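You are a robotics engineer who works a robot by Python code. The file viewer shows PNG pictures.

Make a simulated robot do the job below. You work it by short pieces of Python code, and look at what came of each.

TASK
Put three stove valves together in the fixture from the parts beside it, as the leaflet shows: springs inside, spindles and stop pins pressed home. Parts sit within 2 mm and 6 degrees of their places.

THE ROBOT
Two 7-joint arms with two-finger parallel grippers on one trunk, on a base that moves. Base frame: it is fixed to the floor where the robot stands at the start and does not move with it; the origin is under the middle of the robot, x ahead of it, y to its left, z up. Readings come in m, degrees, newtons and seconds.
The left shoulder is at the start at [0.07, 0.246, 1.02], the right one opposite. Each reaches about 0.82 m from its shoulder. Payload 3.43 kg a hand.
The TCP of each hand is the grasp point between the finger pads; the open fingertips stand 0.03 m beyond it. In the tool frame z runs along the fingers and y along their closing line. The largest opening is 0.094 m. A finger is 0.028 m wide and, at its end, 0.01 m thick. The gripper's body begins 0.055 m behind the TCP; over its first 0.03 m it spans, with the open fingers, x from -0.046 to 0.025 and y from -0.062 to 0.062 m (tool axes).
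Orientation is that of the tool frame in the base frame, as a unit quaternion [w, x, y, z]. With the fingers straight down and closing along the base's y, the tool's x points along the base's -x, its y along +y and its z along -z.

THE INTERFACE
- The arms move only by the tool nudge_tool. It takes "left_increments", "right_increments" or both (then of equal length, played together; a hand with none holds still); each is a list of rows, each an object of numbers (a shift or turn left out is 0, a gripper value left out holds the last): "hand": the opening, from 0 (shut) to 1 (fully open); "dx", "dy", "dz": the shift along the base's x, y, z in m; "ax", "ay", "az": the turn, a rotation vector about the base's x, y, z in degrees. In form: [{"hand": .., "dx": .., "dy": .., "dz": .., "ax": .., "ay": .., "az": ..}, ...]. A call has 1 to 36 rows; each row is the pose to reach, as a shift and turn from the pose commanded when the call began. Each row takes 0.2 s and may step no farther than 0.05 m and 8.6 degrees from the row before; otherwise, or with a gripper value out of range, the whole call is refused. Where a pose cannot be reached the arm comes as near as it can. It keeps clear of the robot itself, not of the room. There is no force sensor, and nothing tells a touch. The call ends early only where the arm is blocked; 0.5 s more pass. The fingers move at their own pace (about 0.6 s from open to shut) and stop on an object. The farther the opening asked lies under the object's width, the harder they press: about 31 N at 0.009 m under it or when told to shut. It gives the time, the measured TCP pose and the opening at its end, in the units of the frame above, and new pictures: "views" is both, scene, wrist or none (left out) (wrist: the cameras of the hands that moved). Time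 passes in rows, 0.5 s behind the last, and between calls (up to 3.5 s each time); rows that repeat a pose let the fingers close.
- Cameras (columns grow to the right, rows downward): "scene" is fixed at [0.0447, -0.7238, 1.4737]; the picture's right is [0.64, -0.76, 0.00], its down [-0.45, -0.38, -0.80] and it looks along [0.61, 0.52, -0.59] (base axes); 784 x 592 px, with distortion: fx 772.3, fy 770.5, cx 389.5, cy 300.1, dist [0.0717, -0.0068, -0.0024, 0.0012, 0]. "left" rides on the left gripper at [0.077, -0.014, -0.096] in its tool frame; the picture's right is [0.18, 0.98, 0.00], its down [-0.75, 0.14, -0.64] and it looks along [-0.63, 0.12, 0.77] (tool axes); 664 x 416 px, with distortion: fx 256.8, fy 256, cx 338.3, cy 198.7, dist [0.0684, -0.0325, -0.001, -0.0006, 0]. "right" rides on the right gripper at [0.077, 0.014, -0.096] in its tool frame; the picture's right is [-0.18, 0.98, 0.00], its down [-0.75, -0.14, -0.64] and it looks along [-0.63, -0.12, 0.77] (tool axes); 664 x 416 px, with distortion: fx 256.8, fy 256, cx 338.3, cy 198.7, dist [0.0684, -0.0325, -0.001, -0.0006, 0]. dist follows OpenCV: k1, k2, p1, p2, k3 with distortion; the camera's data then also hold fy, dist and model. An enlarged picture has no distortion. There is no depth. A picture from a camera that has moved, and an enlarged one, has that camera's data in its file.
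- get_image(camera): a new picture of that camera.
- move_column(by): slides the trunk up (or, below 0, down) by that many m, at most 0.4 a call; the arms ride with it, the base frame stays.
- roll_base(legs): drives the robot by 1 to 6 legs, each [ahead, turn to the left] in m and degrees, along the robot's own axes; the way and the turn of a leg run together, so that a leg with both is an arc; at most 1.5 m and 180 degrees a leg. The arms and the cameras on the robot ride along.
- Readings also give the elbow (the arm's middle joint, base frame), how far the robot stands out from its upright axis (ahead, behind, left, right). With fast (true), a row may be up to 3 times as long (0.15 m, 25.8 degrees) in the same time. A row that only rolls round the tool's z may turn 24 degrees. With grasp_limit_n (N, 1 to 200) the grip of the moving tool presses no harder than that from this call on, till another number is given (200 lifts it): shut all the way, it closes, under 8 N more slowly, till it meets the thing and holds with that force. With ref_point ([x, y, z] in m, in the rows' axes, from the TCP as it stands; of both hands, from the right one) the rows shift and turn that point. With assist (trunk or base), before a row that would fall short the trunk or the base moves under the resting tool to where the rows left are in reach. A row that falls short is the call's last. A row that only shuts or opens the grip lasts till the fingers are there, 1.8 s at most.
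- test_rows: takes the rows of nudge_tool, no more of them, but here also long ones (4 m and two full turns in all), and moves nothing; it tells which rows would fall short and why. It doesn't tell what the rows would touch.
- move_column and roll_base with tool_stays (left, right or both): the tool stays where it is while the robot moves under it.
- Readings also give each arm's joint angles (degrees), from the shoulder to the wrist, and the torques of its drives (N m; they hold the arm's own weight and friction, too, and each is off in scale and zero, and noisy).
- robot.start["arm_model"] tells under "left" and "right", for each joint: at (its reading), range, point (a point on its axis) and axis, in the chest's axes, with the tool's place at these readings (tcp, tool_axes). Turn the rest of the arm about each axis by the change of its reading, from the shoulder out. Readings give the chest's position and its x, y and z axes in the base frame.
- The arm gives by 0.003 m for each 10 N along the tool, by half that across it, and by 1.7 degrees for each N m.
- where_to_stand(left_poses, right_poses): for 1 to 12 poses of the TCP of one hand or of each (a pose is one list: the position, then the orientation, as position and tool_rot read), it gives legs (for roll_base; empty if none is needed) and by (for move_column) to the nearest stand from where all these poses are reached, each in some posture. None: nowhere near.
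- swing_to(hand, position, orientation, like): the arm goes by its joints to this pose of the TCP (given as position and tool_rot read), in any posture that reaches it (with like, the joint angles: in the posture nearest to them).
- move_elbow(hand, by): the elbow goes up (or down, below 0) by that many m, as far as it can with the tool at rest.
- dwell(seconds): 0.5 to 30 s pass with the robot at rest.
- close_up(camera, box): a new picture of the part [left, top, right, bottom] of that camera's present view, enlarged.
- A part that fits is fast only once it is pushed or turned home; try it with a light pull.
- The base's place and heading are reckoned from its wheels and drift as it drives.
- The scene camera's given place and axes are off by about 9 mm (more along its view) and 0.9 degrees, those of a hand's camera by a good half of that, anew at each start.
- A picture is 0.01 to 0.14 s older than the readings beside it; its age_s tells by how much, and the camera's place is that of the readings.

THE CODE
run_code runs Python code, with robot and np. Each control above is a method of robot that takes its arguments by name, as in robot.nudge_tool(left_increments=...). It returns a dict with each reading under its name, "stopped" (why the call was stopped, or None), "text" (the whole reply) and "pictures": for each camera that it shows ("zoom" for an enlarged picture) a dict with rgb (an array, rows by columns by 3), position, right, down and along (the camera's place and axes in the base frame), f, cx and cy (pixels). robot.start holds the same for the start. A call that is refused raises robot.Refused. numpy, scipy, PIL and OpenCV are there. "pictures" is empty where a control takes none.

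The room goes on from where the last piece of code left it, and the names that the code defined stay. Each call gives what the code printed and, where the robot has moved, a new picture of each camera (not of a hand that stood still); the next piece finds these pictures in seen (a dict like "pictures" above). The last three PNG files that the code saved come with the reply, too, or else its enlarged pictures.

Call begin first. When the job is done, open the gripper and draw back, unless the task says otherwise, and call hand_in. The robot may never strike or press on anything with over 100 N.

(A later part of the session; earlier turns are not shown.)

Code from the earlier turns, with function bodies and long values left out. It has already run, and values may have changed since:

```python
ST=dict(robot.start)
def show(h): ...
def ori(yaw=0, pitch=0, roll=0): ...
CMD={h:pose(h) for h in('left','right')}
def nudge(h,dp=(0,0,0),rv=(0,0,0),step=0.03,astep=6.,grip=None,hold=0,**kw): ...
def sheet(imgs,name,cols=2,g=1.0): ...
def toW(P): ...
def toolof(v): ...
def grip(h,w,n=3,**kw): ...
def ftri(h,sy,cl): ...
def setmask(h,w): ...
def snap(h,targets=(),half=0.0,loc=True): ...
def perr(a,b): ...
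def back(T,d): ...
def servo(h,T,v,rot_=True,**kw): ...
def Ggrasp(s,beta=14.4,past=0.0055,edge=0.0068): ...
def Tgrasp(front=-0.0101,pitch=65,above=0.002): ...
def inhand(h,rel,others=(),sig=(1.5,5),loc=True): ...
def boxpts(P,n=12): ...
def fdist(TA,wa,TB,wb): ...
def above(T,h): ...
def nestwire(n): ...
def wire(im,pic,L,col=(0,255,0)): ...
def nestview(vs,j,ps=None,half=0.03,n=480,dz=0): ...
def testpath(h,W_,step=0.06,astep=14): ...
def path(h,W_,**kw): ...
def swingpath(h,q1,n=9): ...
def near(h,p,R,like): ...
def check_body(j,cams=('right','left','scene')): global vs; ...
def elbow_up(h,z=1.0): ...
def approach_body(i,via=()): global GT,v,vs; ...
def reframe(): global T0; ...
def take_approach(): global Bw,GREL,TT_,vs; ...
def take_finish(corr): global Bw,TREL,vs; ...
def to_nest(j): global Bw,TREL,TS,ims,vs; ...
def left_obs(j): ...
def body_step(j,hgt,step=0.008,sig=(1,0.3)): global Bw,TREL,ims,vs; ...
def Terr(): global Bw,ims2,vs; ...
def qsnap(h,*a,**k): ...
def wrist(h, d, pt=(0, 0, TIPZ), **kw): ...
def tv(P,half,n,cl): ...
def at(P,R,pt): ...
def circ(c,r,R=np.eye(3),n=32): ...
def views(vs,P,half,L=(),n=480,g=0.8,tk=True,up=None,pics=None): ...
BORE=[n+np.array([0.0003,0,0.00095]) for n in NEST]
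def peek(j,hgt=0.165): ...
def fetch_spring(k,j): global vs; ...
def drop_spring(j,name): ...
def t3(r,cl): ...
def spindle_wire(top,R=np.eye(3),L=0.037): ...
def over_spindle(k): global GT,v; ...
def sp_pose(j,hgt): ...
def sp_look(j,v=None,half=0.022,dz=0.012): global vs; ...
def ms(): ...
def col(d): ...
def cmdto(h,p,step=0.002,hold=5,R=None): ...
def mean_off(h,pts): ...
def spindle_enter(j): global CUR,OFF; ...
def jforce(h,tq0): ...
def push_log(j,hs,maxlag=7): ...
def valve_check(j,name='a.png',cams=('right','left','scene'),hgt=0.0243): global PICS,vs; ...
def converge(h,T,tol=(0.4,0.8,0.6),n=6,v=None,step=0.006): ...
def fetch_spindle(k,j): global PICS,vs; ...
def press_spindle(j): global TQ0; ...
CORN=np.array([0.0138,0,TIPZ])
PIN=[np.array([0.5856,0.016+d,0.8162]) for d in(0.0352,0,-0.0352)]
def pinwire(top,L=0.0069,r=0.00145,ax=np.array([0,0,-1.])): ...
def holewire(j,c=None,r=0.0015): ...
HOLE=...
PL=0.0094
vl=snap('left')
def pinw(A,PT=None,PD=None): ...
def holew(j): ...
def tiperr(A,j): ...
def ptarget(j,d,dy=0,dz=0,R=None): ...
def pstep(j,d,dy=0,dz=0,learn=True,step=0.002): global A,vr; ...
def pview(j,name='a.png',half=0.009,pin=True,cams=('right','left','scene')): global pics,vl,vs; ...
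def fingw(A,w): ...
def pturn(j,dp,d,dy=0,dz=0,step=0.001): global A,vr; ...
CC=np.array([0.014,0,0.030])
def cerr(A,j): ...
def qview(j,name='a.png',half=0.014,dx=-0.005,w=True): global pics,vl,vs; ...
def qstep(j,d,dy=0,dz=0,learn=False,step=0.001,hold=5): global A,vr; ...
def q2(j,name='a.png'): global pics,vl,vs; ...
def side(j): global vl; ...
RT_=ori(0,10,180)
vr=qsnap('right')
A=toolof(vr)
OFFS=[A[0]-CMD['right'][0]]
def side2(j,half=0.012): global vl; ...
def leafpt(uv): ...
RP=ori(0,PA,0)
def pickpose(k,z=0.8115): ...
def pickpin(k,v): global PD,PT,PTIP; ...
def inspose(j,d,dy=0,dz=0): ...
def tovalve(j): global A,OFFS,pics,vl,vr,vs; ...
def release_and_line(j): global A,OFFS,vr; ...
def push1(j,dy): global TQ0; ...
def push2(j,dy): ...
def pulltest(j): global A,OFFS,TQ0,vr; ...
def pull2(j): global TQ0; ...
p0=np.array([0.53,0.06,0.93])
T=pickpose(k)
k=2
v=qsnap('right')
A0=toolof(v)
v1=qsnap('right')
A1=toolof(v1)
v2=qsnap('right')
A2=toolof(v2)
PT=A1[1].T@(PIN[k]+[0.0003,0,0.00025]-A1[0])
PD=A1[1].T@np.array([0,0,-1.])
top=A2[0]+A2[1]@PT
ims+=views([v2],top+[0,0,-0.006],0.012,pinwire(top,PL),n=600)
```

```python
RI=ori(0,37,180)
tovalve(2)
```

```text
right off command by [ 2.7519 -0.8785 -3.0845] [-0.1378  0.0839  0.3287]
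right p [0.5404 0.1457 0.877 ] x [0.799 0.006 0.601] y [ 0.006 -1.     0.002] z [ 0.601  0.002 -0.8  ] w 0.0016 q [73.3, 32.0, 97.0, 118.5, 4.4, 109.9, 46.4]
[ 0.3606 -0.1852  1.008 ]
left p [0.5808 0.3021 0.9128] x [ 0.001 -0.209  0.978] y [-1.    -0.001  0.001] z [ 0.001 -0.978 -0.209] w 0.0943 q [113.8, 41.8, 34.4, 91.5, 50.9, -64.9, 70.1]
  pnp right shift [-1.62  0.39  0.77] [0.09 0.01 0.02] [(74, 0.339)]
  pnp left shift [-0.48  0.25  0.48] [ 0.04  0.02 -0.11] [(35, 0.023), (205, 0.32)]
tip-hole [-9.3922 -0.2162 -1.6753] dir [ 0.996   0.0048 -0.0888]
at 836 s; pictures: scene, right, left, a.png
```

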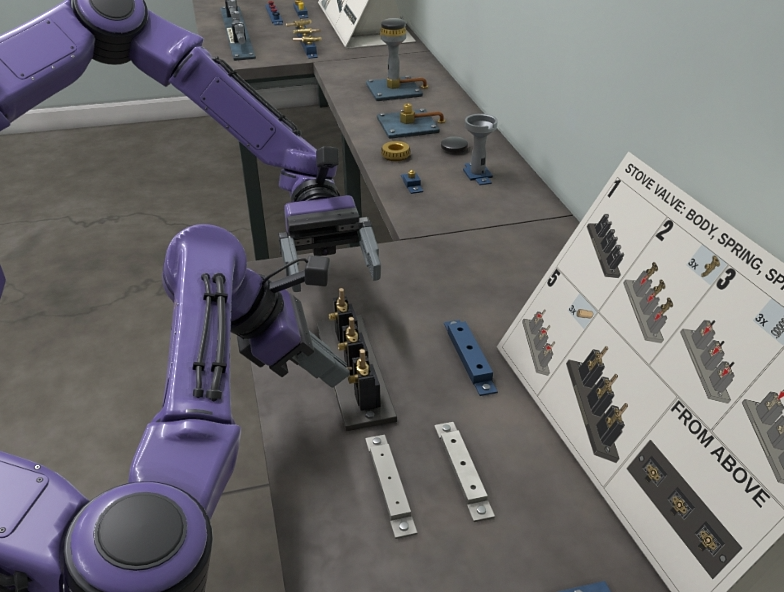

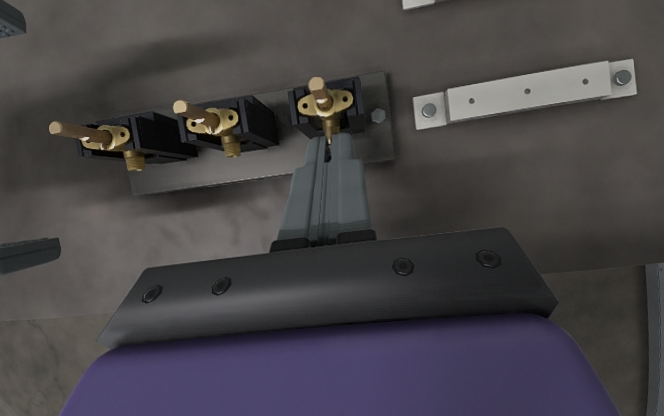

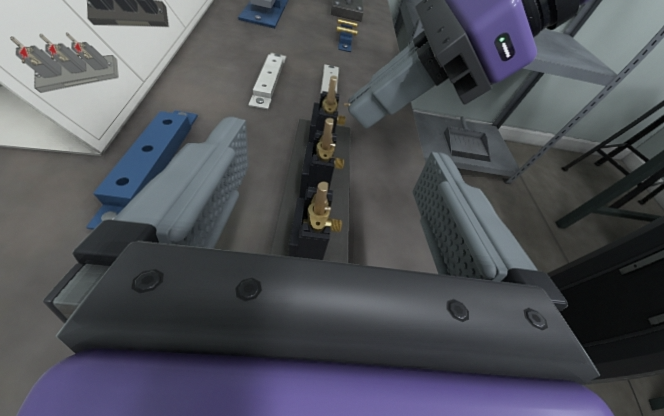

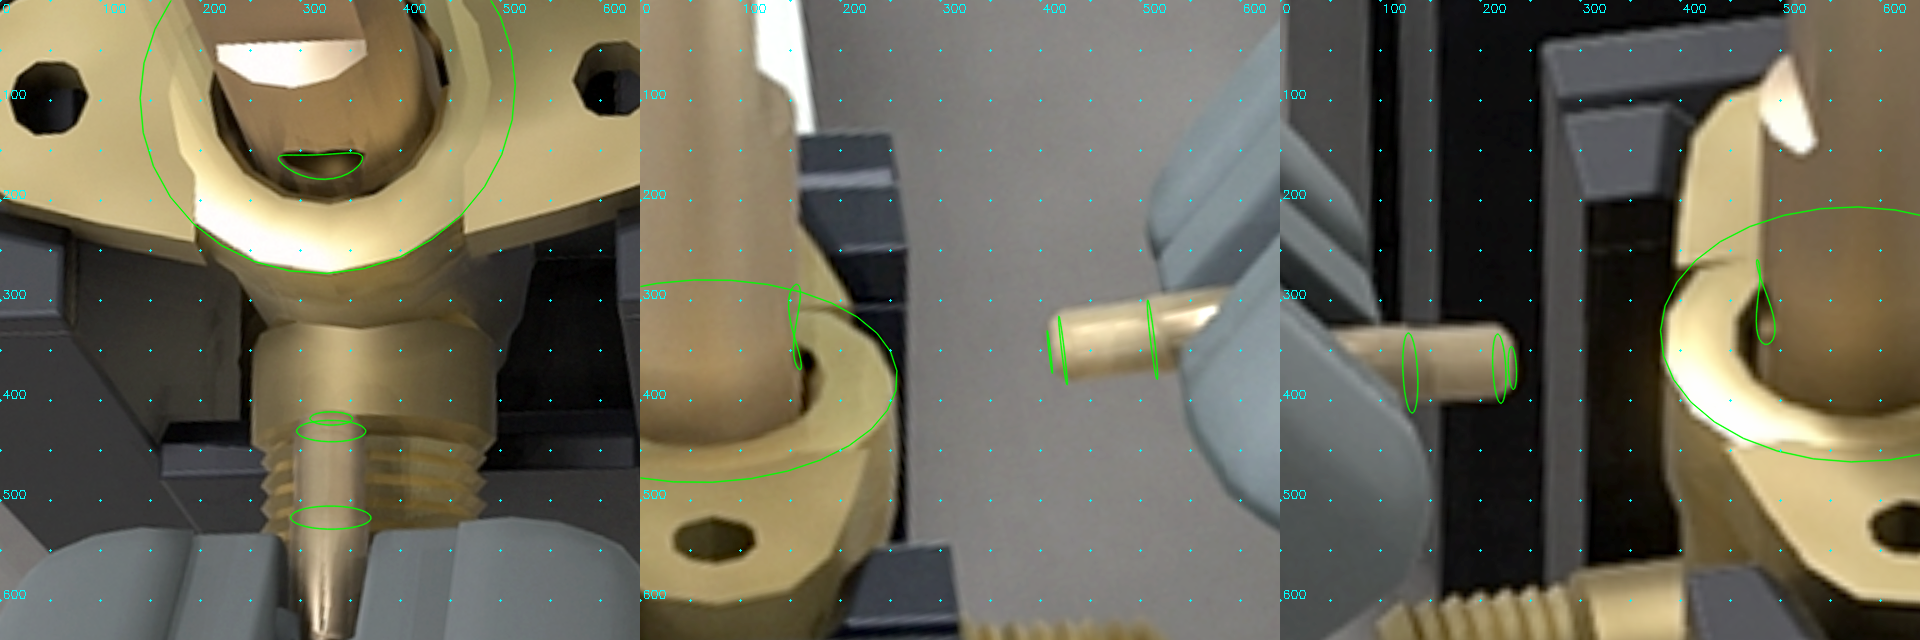

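```python
PT=PT+A[1].T@np.array([0,0,0.0002]);PTIP=PT+PD*PL
HOLE[2]=HOLE[2]+np.array([0.0001,-0.00003,0])
pstep(2,0.0095,dz=-0.0003);OFFS=OFFS[1:]
for d,dz in((0.0082,0),(0.007,0),(0.0058,0),(0.0046,0.0002),(0.0032,0.0003),(0.0016,0.0001)):
    pstep(2,d,dz=dz)
print(np.mean(OFFS,0)*1000,np.std(OFFS,0)*1000)
pview(2)
```

```text
want [-9.5  0.  -0.3] got [-9.36 -0.    0.51] off [ 0.75 -0.38 -1.37]
want [-8.2  0.   0. ] got [-9.35 -0.12  0.42] off [-0.4  -0.5  -0.94]
want [-7.  0.  0.] got [-7.09  0.39  0.25] off [ 0.09 -0.08 -0.9 ]
want [-5.8  0.   0. ] got [-5.9   0.21  0.05] off [ 0.05 -0.13 -1.02]
want [-4.6  0.   0.2] got [-4.85  0.08 -0.1 ] off [-0.13 -0.19 -1.37]
want [-3.2  0.   0.3] got [-2.8  -0.45  0.62] off [ 0.44 -0.74 -0.85]
want [-1.6  0.   0.1] got [-1.51  0.36  0.46] off [ 0.23  0.02 -0.71]
[ 0.146  -0.2866 -1.0227] [0.3468 0.2495 0.2371]
at 845 s; pictures: scene, right, a.png
```

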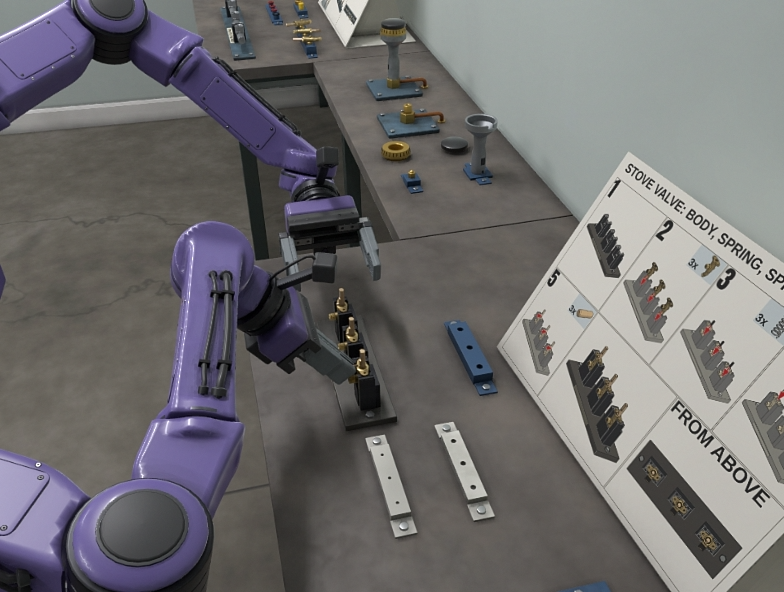

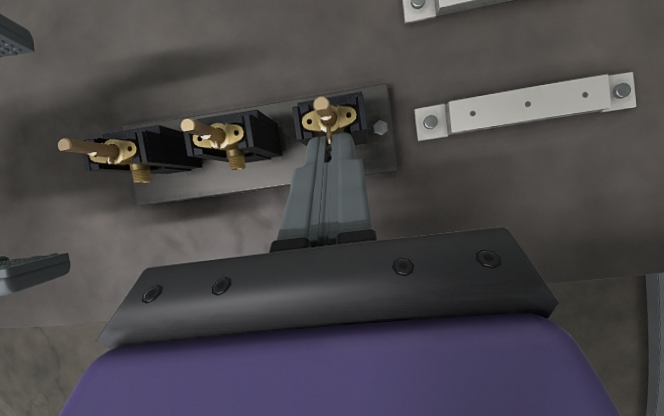

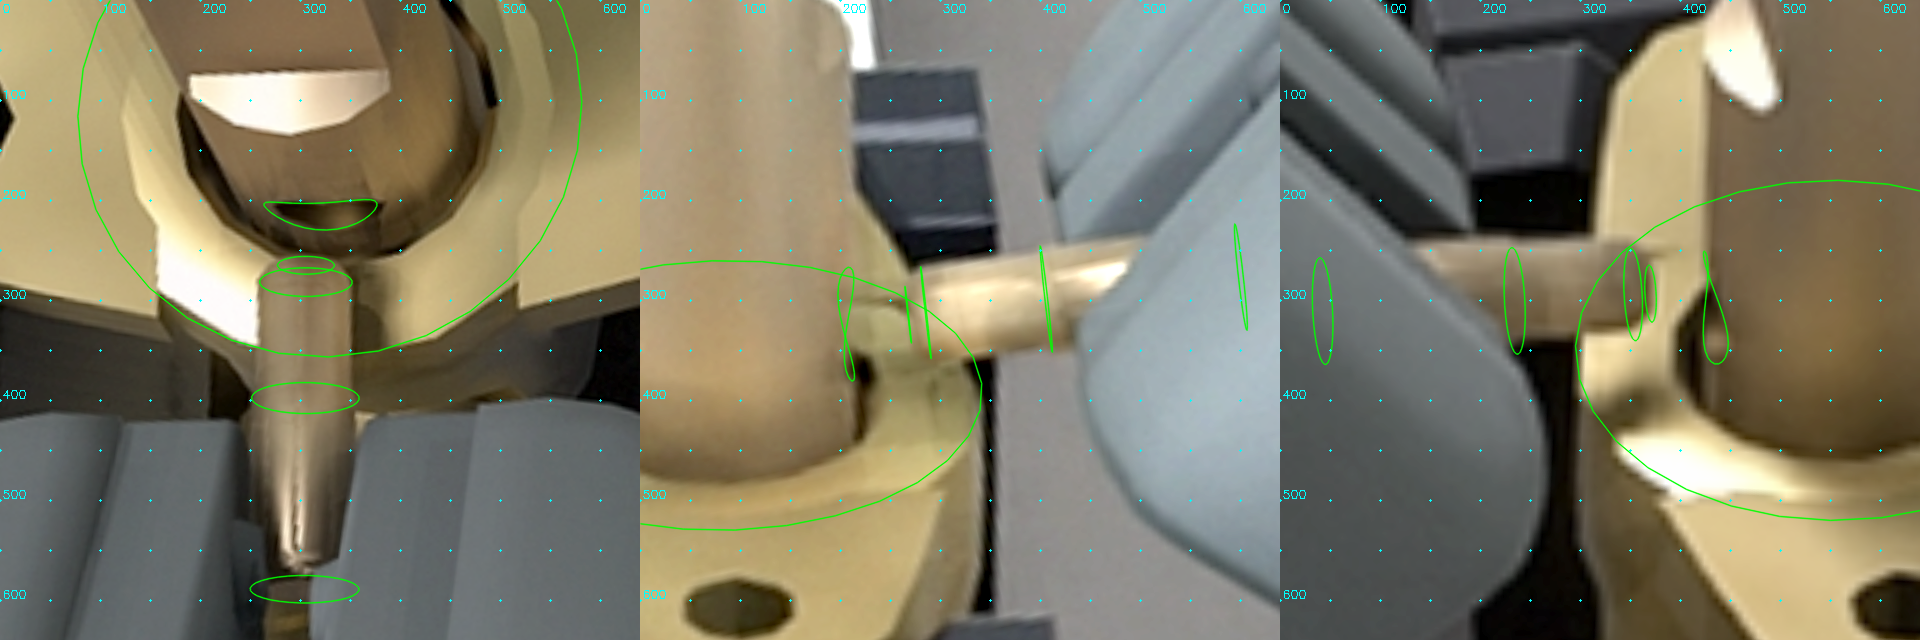

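```python
pstep(2,0.0007,dy=-0.0002,dz=-0.0001)
e=tiperr(A,2)
pstep(2,-0.0013,dy=-0.0002,dz=-0.0001,learn=False,step=0.001)
pview(2)
```

```text
want [-0.7 -0.2 -0.1] got [-1.45  0.3   0.46] off [-0.6   0.21 -0.45]
want [ 1.3 -0.2 -0.1] got [ 1.85 -0.31  0.14] off [ 0.51 -0.31 -0.63]
at 848 s; pictures: scene, a.png
```

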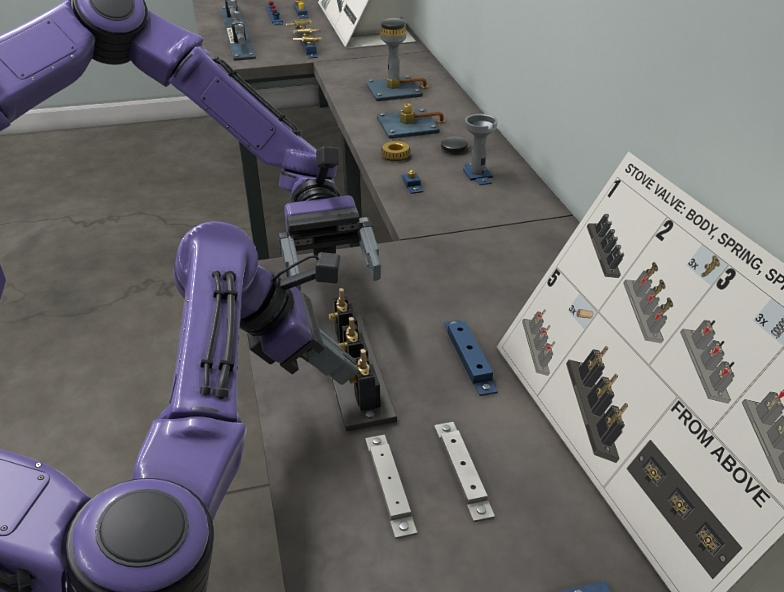

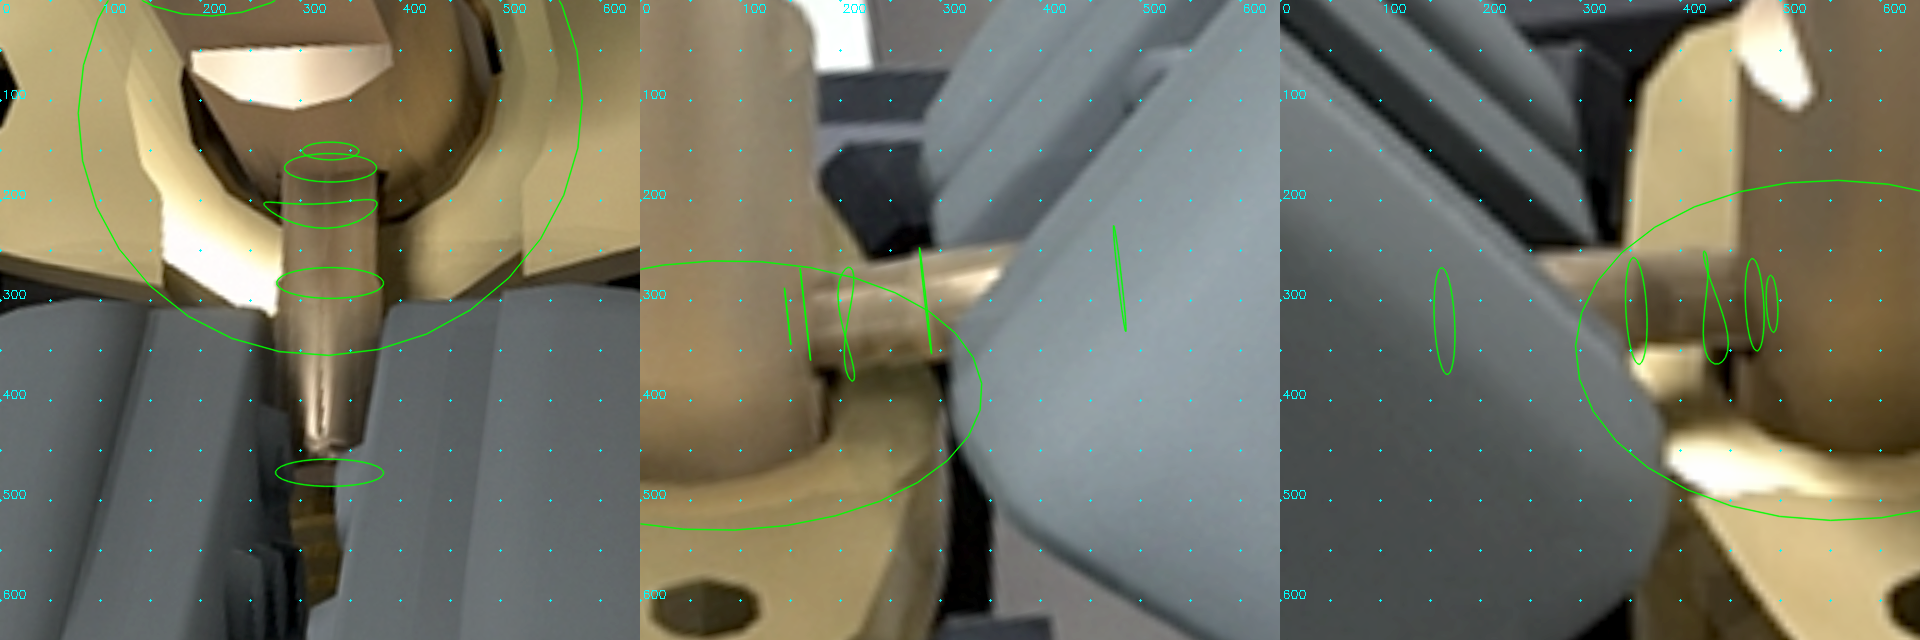

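```python
pstep(2,-0.0036,dy=-0.0002,dz=-0.0005,learn=False,step=0.001)
pview(2)
```

```text
want [ 3.6 -0.2 -0.5] got [ 3.36  0.27 -0.09] off [-0.29  0.29 -0.51]
at 850 s; pictures: scene, a.png
```

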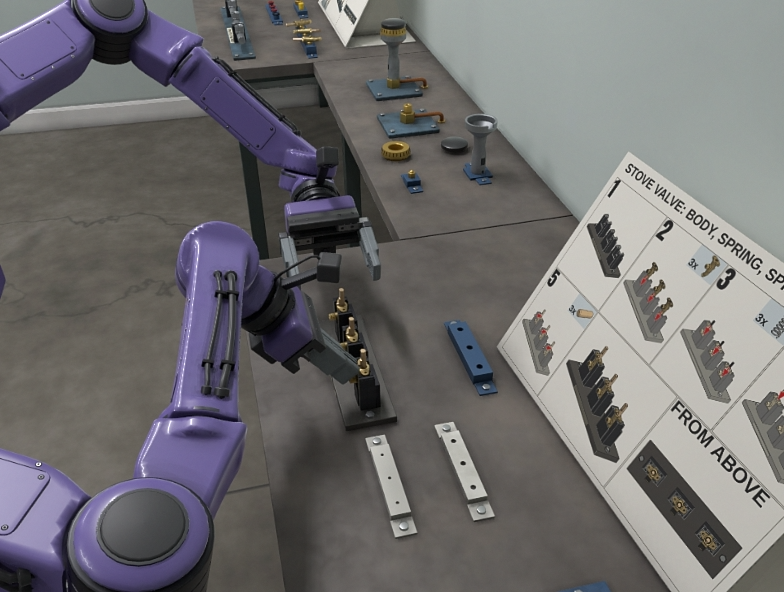

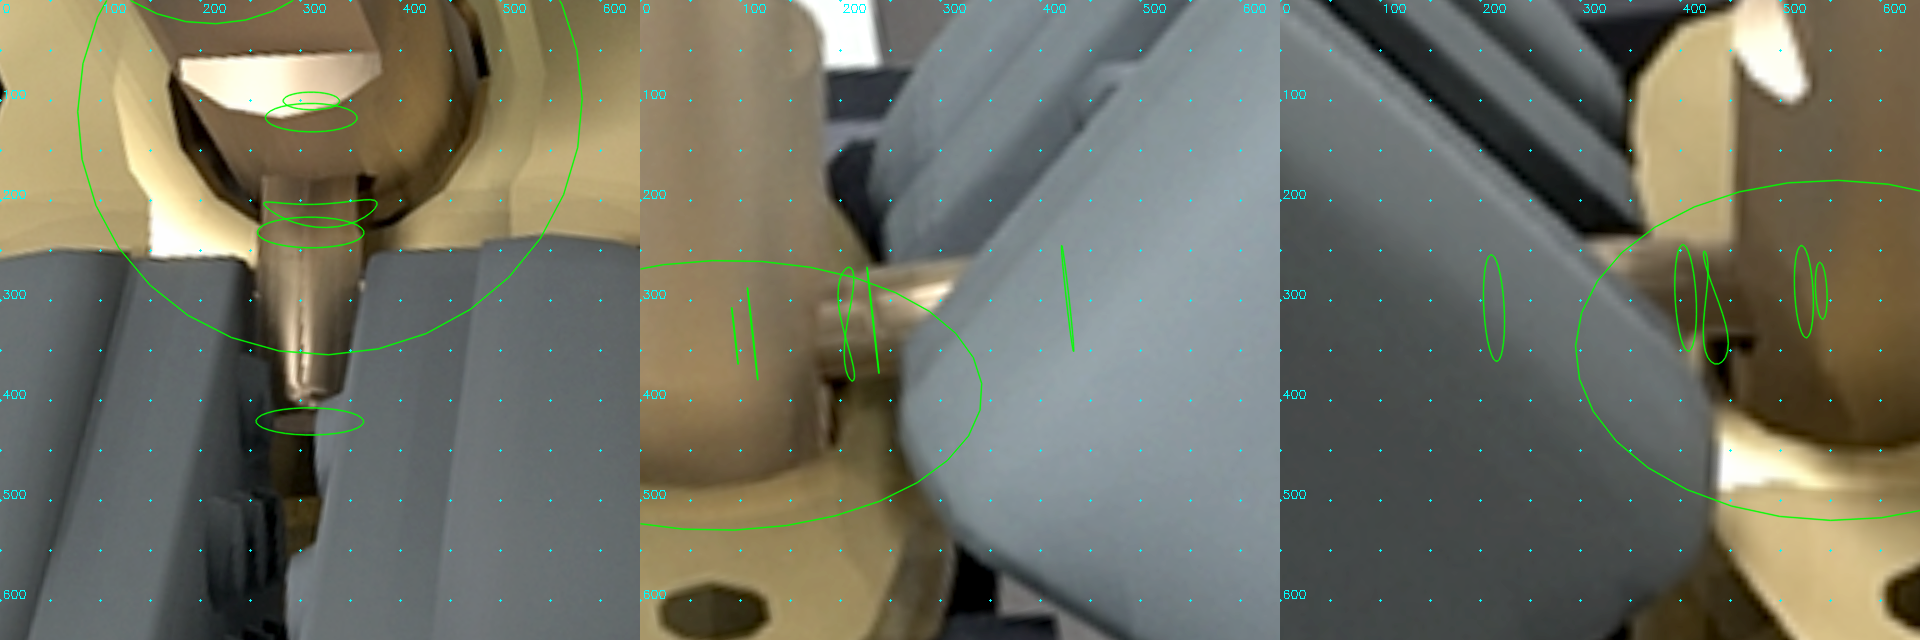

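```python
HOLE[2]=HOLE[2]+np.array([0.0007,0.0001,0])
release_and_line(2)
```

```text
right p [0.545  0.1463 0.8866] x [0.94  0.003 0.342] y [ 0.004 -1.    -0.002] z [ 0.342  0.003 -0.94 ] w 0.0 q [74.8, 28.5, 103.2, 107.8, 21.4, 115.1, 35.2]
[-14.2738   0.9536   0.3508] [ 0.2473  0.5543 -0.1291]
at 856 s; pictures: scene, right, a.png
```

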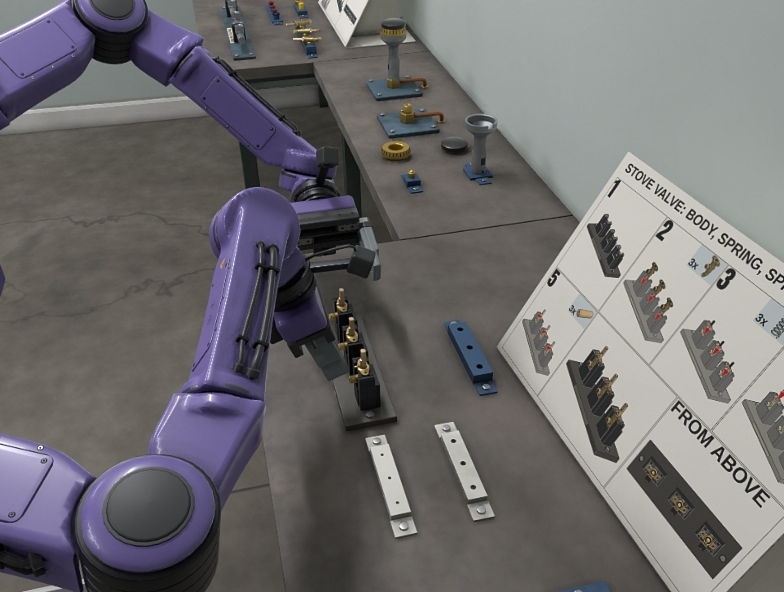

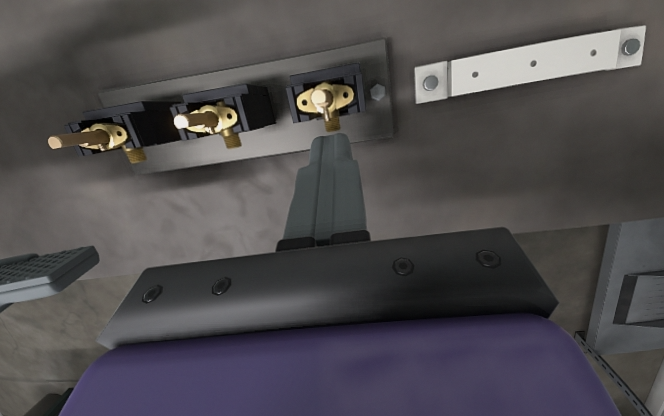

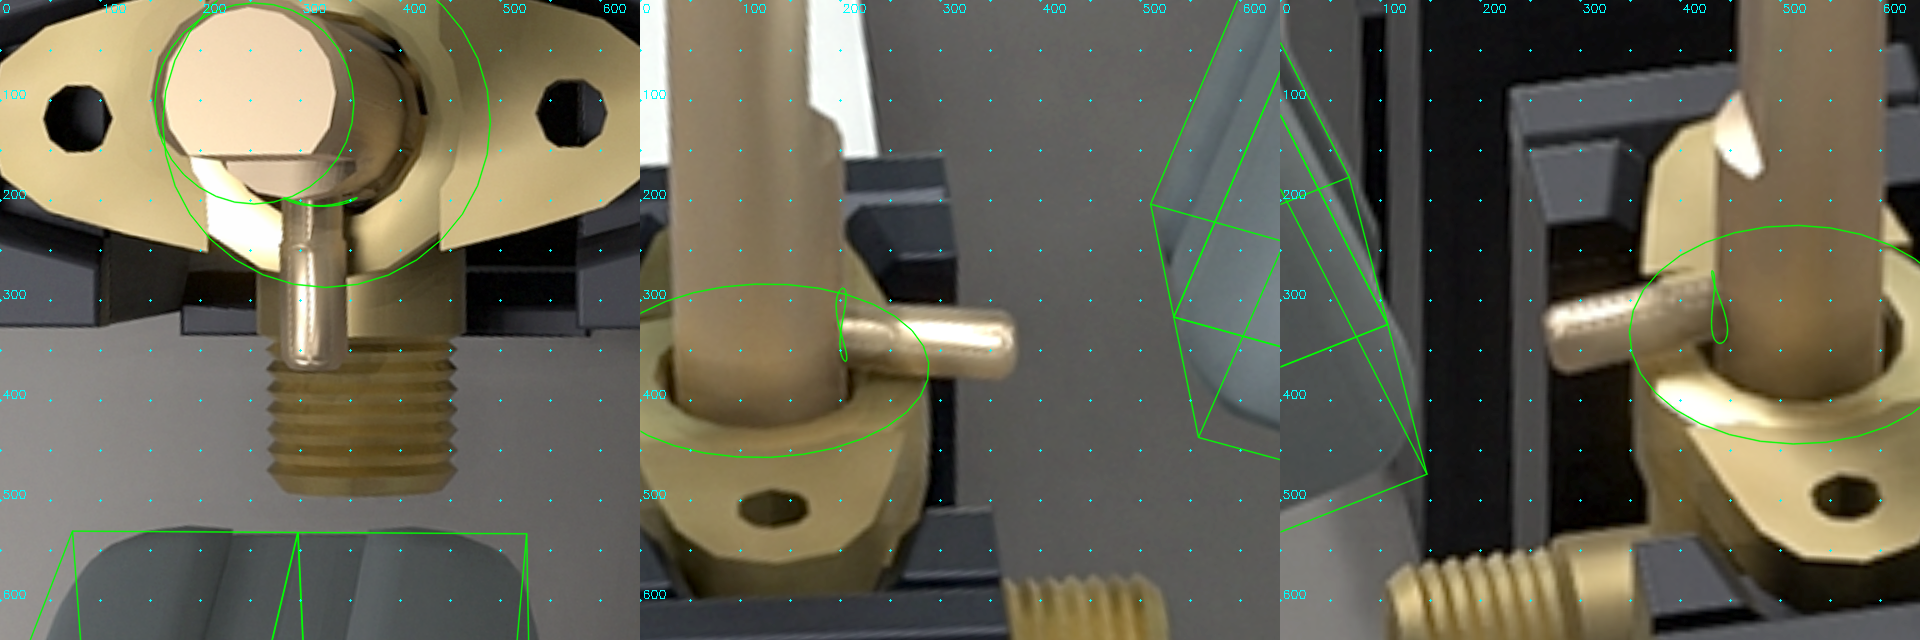

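```python
j=2;dy=0.0002
for d in(0.013,0.011,0.009): qstep(j,d,dy,-0.0009,True)
TQ0=np.array(ST['right_joint torques']);ims=[]
for d,dz in((0.0056,-0.0007),(0.003,-0.0003),(0.001,-0.0003)):
    qstep(j,d,dy,dz);print(jforce('right',TQ0));ims.append(side(j))
    e=cerr(A,j)
    if abs(e[2]+0.2)>1.2: print('height off');break
ims+=views([vr,vl,snap('scene',loc=False)],BORE[j]+[0,0,-0.003],0.033,[],n=560)
sheet(ims,'a.png',3)
```

```text
want [-13.    0.2  -0.9] got [-12.46  -0.08  -1.21] lag [ 0.53 -0.28 -0.32]
want [-11.    0.2  -0.9] got [-11.04   0.8   -1.24] lag [-0.04  0.62 -0.34]
want [-9.   0.2 -0.9] got [-9.87  0.54 -0.41] lag [-0.88  0.33  0.49]
want [-5.6  0.2 -0.7] got [-5.51 -0.15 -0.89] lag [ 0.11 -0.35 -0.17]
[-0.0807 -0.5155  0.3418]
want [-3.   0.2 -0.3] got [-3.53  0.24 -0.27] lag [-0.51  0.03  0.05]
[ 0.0905 -0.9028  0.9886]
want [-1.   0.2 -0.3] got [-3.13 -0.34 -0.17] lag [-2.05 -0.57  0.21]
[5.3449 0.8717 0.1086]
at 866 s; pictures: scene, right, a.png
```

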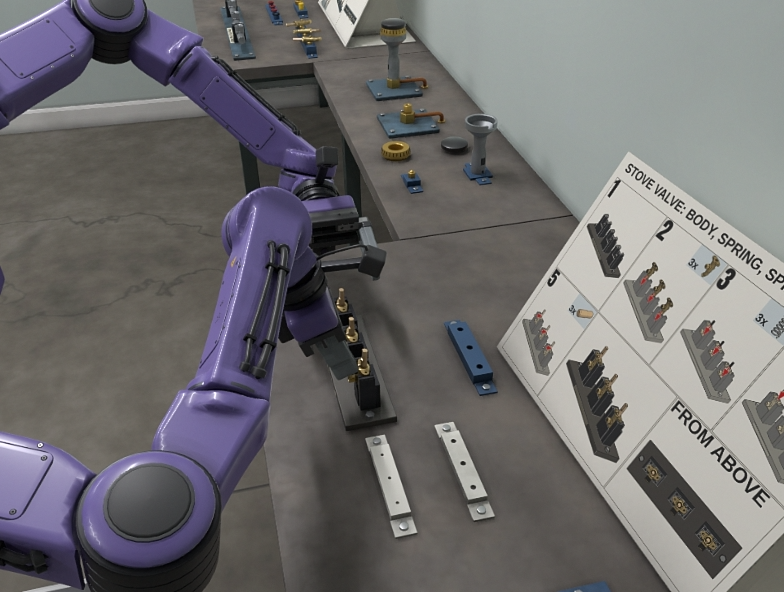

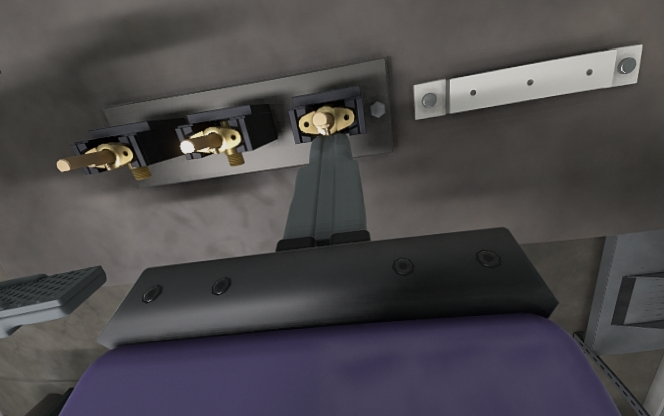

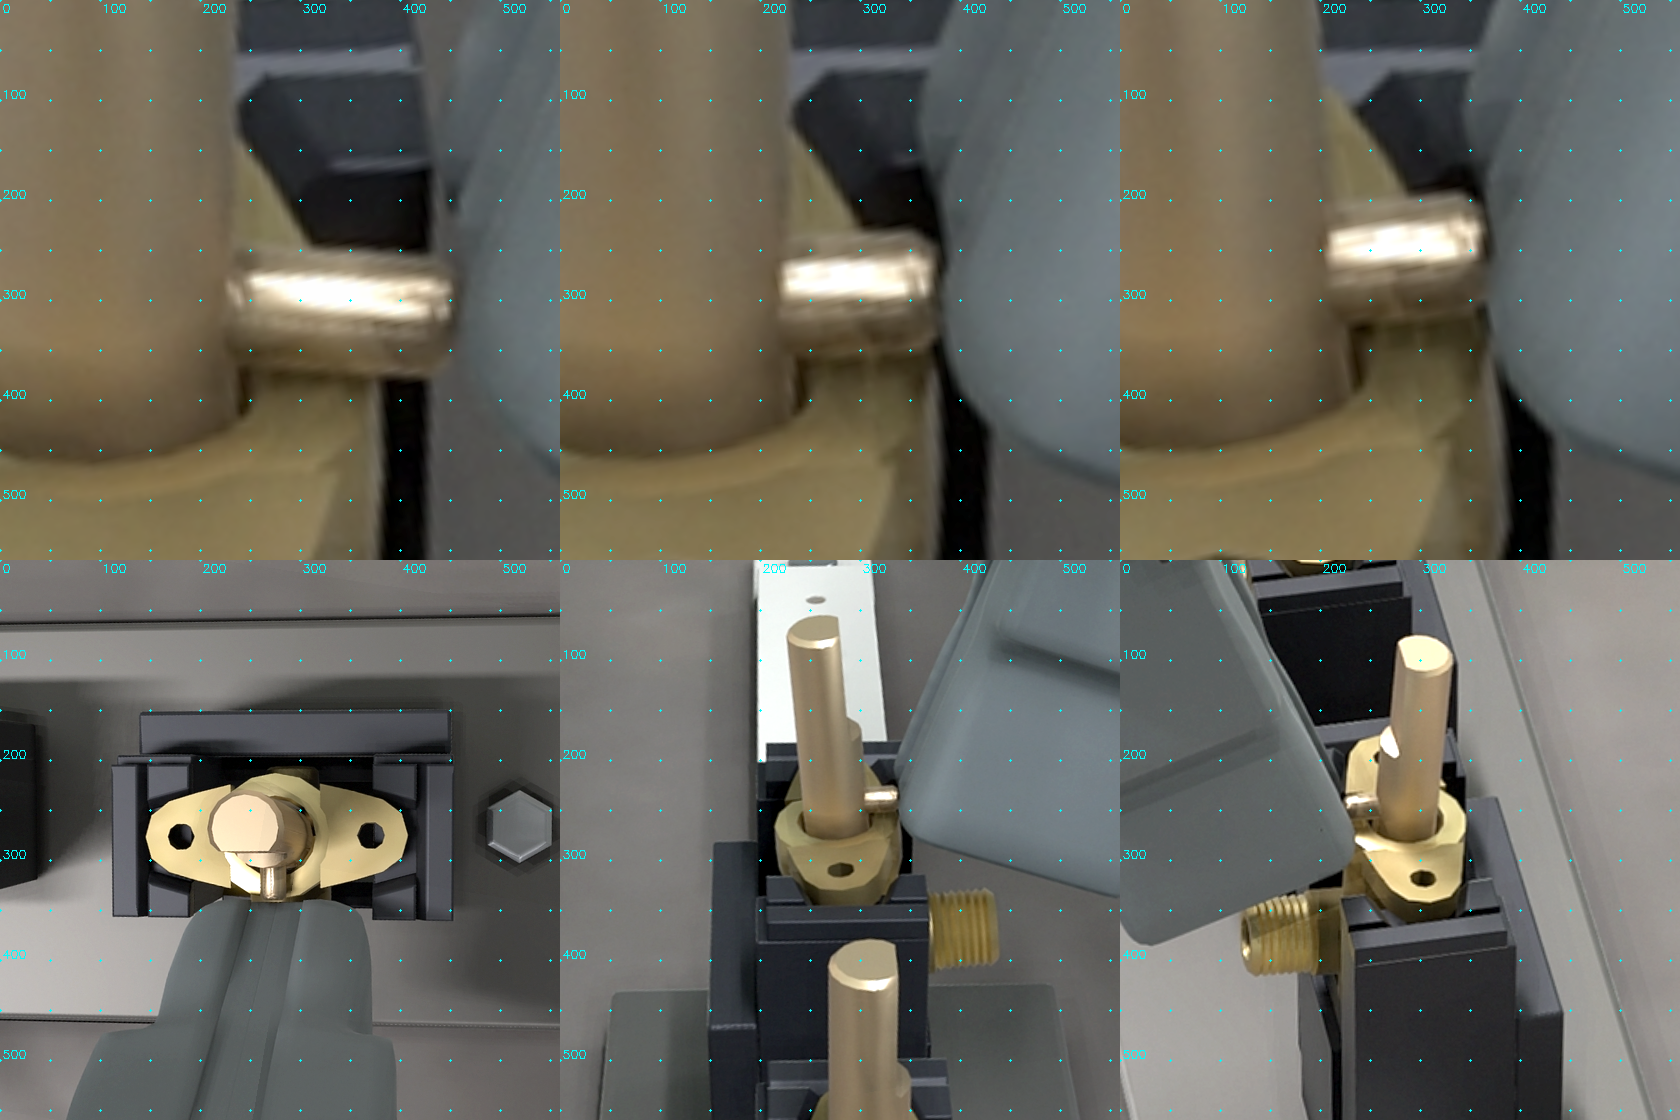

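```python
push2(2,0.0002)
```

```text
want [ 2.  -0.1 -0.9] got [-2.74 -0.   -0.42] lag [-4.57  0.09  0.64]
[11.8409  0.7772  0.0327]
   right off command by [-6.718   2.47   -0.2347] [0.3356 1.0702 0.4301]
want [ 5.  -0.1 -1.6] got [-2.25  1.03 -1.49] lag [-7.13  1.11  0.24]
[16.3287 -1.1606  0.9118]
stop early
want [-2.   0.2 -0.4] got [-3.04  0.33 -1.04] lag [-1.3   0.18 -0.89]
want [-10.    0.2   0. ] got [-10.4    0.42  -0.06] lag [-0.54  0.24 -0.2 ]
at 874 s; pictures: scene, right, a.png
```

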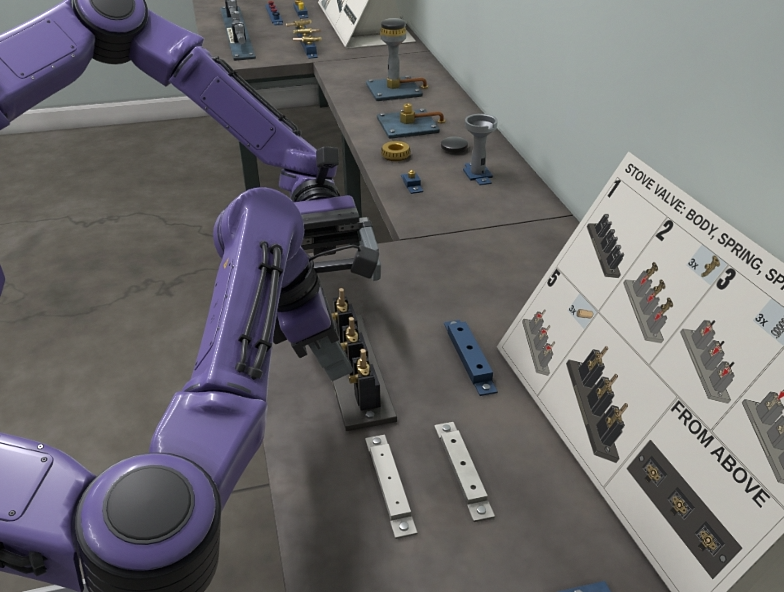

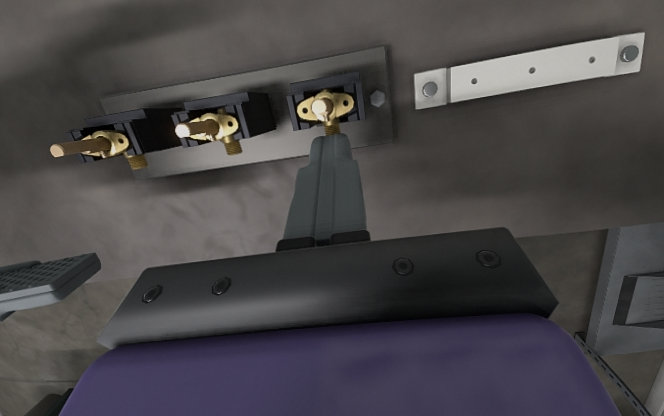

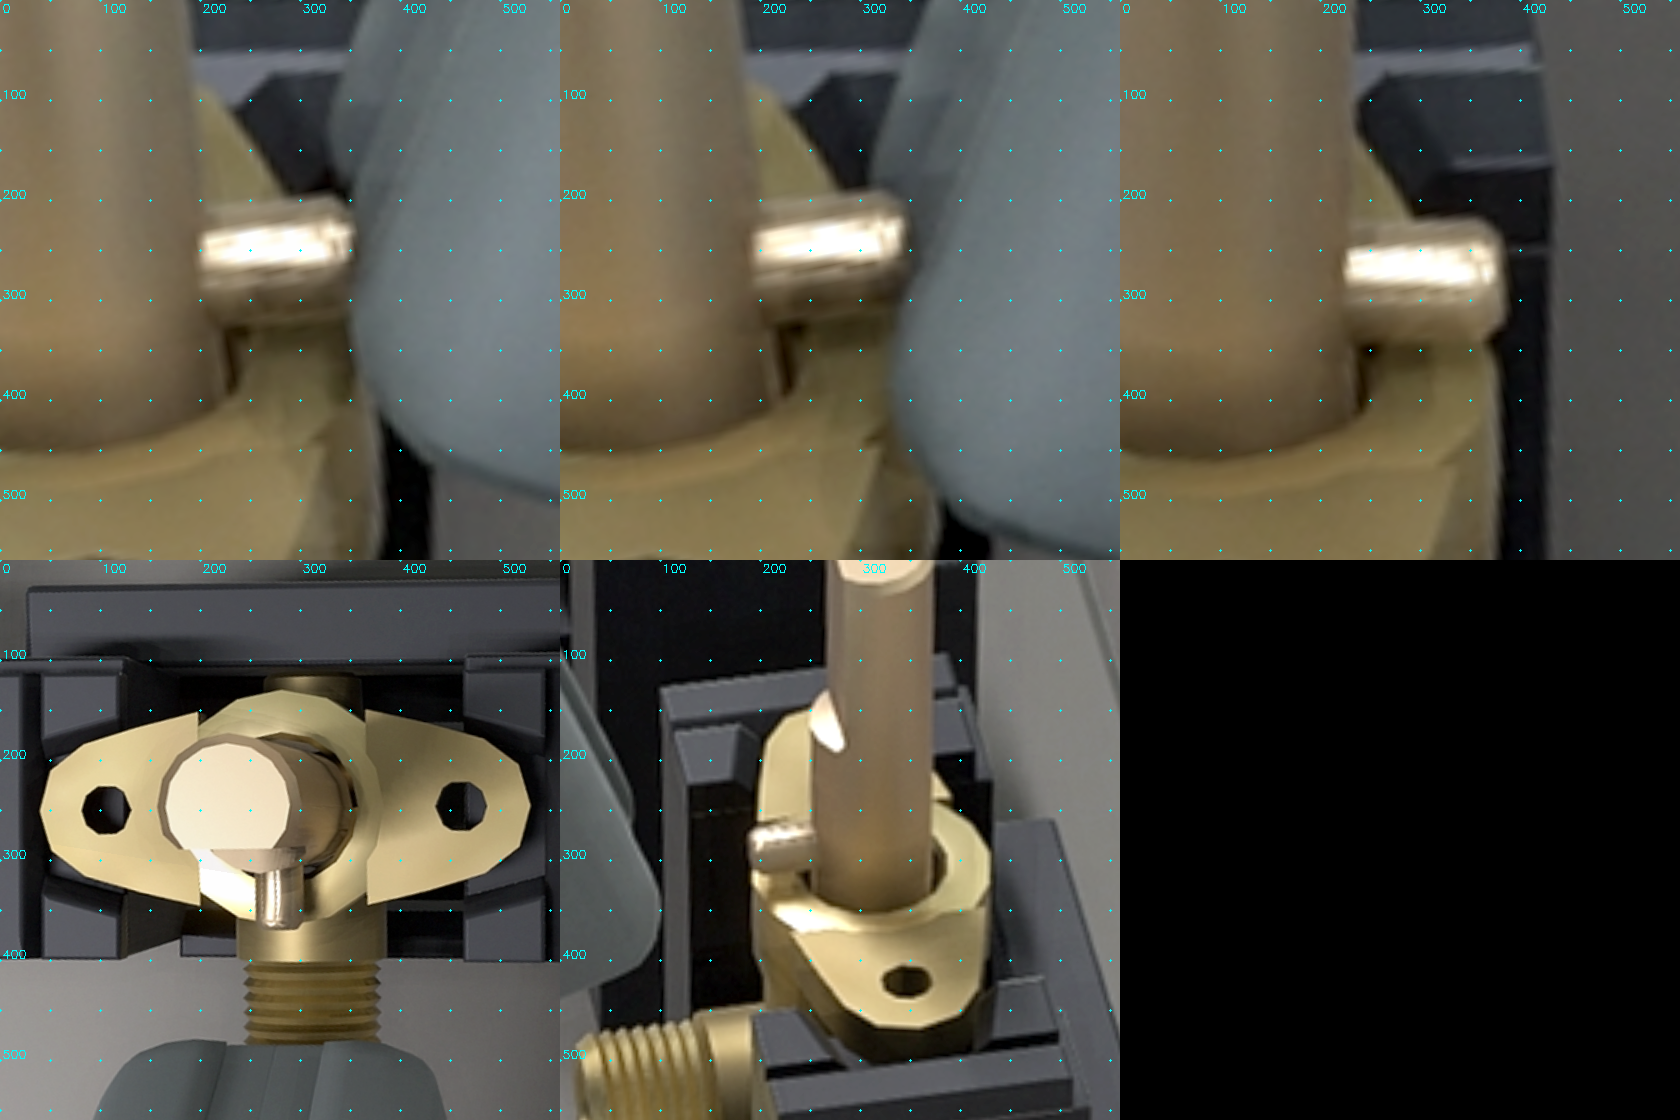

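```python
j=2;dy=0.0002
for d in(0.008,0.006): qstep(j,d,dy,-0.0002,True)
TQ0=np.array(ST['right_joint torques']);ims=[]
for d,dz in((0.002,0.0),(-0.002,-0.0003),(-0.005,-0.0008),(-0.008,-0.0013)):
    qstep(j,d,dy-0.0004,dz);F=jforce('right',TQ0);print(F)
    if d<0: ims.append(side(j))
    e=cerr(A,j)
    if e[0]>-1.3 or abs(e[2]-0.2)>1.4 or F[0]>21: print('stop');break
qstep(j,0.002,dy,-0.0002,step=0.002);qstep(j,0.010,dy,0.0,step=0.002)
ims.append(side(j))
ims+=views([vr,snap('scene',loc=False)],HOLE[j]+[0.002,0,0],0.017,[],n=560)
sheet(ims,'a.png',3)
```

```text
want [-8.   0.2 -0.2] got [-8.16 -0.03 -0.23] lag [-0.16 -0.23 -0.03]
want [-6.   0.2 -0.2] got [-6.1  -0.29 -0.79] lag [-0.09 -0.48 -0.58]
want [-2.  -0.2  0. ] got [-3.22 -0.78 -0.19] lag [-1.16 -0.62 -0.13]
[ 4.1299  0.514  -0.2334]
want [ 2.  -0.2 -0.3] got [-2.6   0.5   0.31] lag [-4.38  0.68  0.82]
[10.5837 -0.0901  0.2503]
   right off command by [-6.1478  0.2997  0.1501] [0.2457 0.921  0.5246]
want [ 5.  -0.2 -0.8] got [-2.45  0.26  0.31] lag [-7.38  0.45  1.18]
[18.1824  1.4263 -0.3335]
   right off command by [-9.0833  0.7874  1.3789] [0.1756 1.2545 0.2916]
want [ 8.  -0.2 -1.3] got [-2.25  0.32  0.62] lag [-10.11   0.47   2.06]
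[22.8849 -0.2632 -1.3648]
stop
want [-2.   0.2 -0.2] got [-3.12  0.2   0.64] lag [-1.58  0.04  0.39]
want [-10.    0.2   0. ] got [-10.07   0.46  -0.37] lag [-0.12  0.33 -0.42]
at 890 s; pictures: scene, a.png
```

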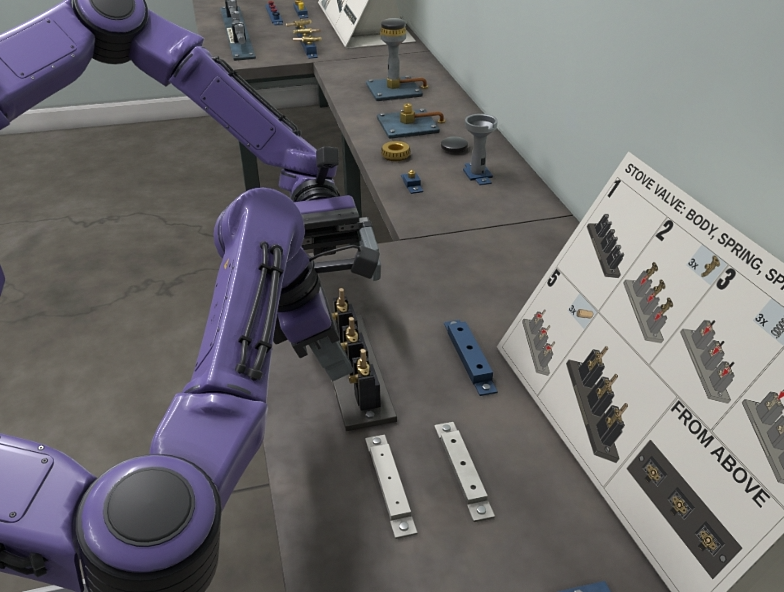

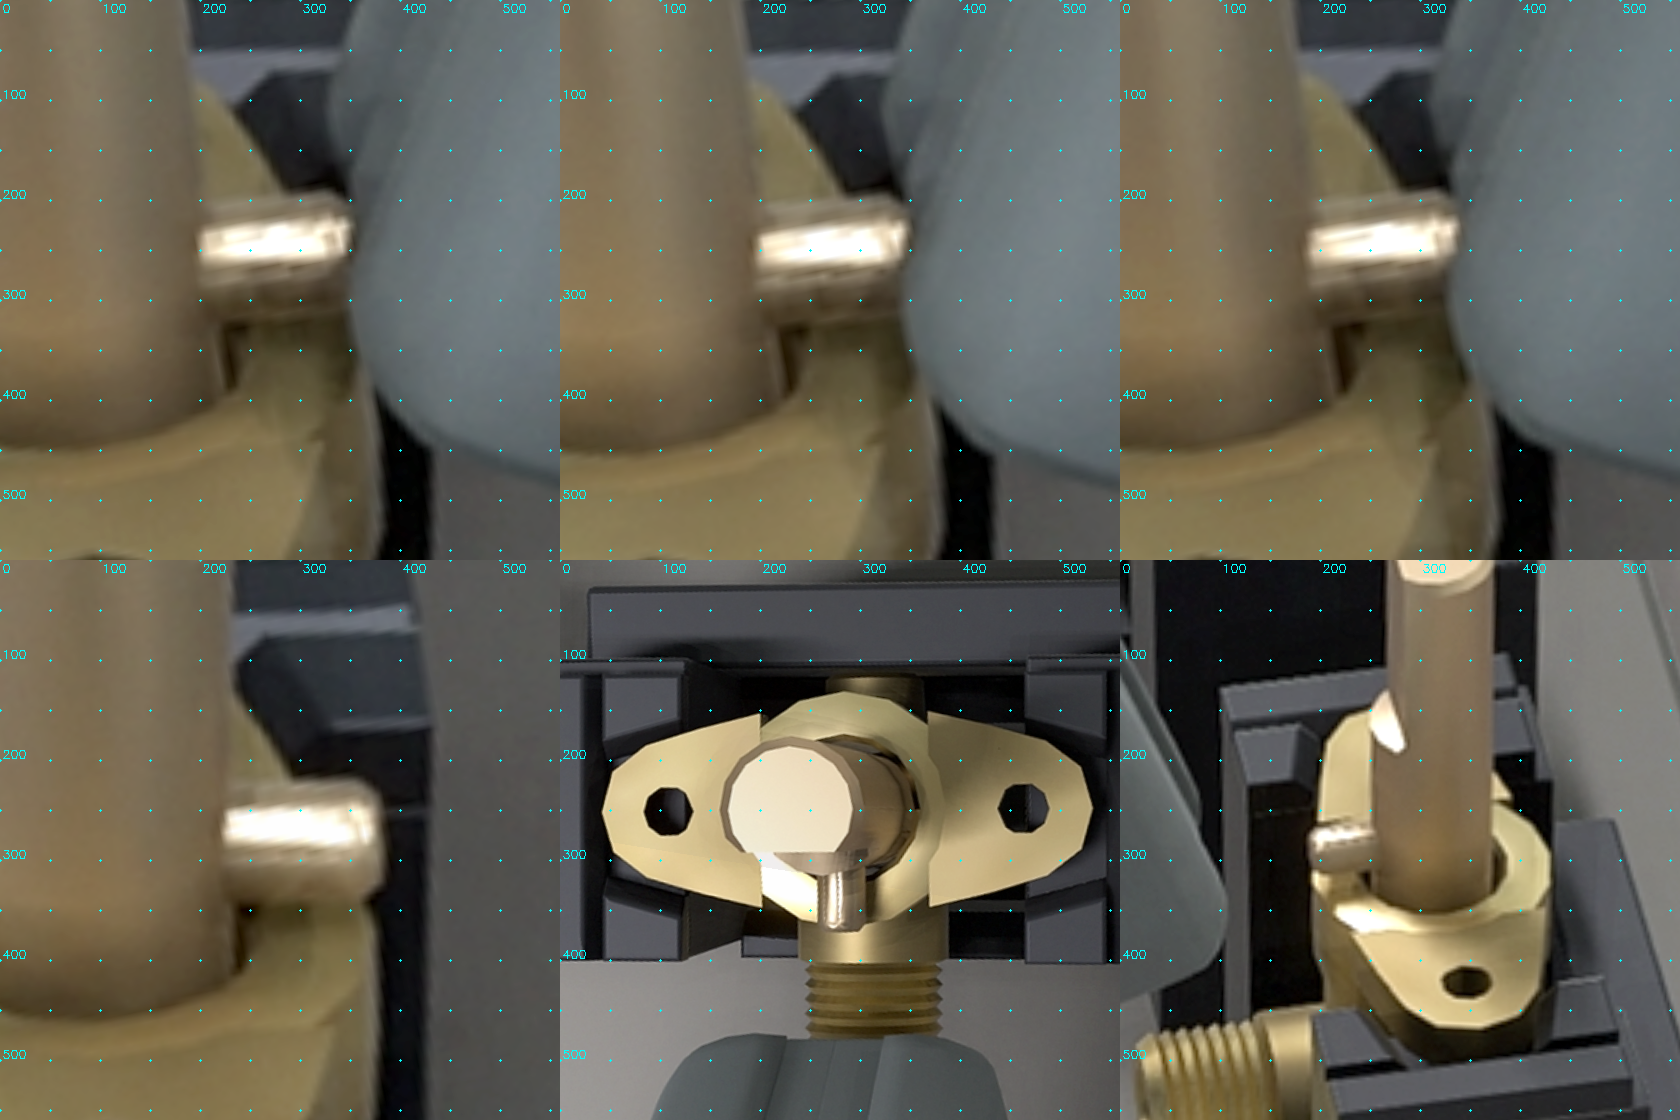

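```python
j=2
HOLE[2]=HOLE[2]+np.array([0.0002,0.0001,0])
T=at(HOLE[j]+[-0.009,0,0.0005],RT_,CC)
assert path('right',[T],grip=0.009/0.094,step=0.003,astep=3,hold=5)
vr=qsnap('right');A=toolof(vr);OFFS=[A[0]-CMD['right'][0]]
for d in(0.007,0.005,0.003): qstep(j,d,0,-0.0004,True)
qstep(j,0.0012,0,-0.0006)
pull2(2)
```

```text
want [-7.   0.  -0.4] got [-7.02  0.03 -0.44] lag [-0.    0.03 -0.03]
want [-5.   0.  -0.4] got [-5.31 -0.28 -0.05] lag [-0.32 -0.28  0.34]
want [-3.   0.  -0.4] got [-2.79  0.19 -0.39] lag [0.2  0.19 0.  ]
want [-1.2  0.  -0.6] got [-1.67 -0.05 -0.51] lag [-0.48 -0.05  0.09]
0.0025
want [-2.8  0.  -0.7] got [-3.39 -0.11 -0.28] lag [-0.58 -0.1   0.43]
[ 1.8877  2.0243 -1.4624] 0.0025
want [-4.2  0.  -0.7] got [-5.06  0.4  -0.68] lag [-0.87  0.4   0.01]
[ 0.4536  1.1103 -0.174 ] 0.0
want [-11.    0.    0.5] got [-11.35   1.62   1.07] lag [-0.31  1.63  0.6 ]
at 906 s; pictures: scene, right, a.png
```

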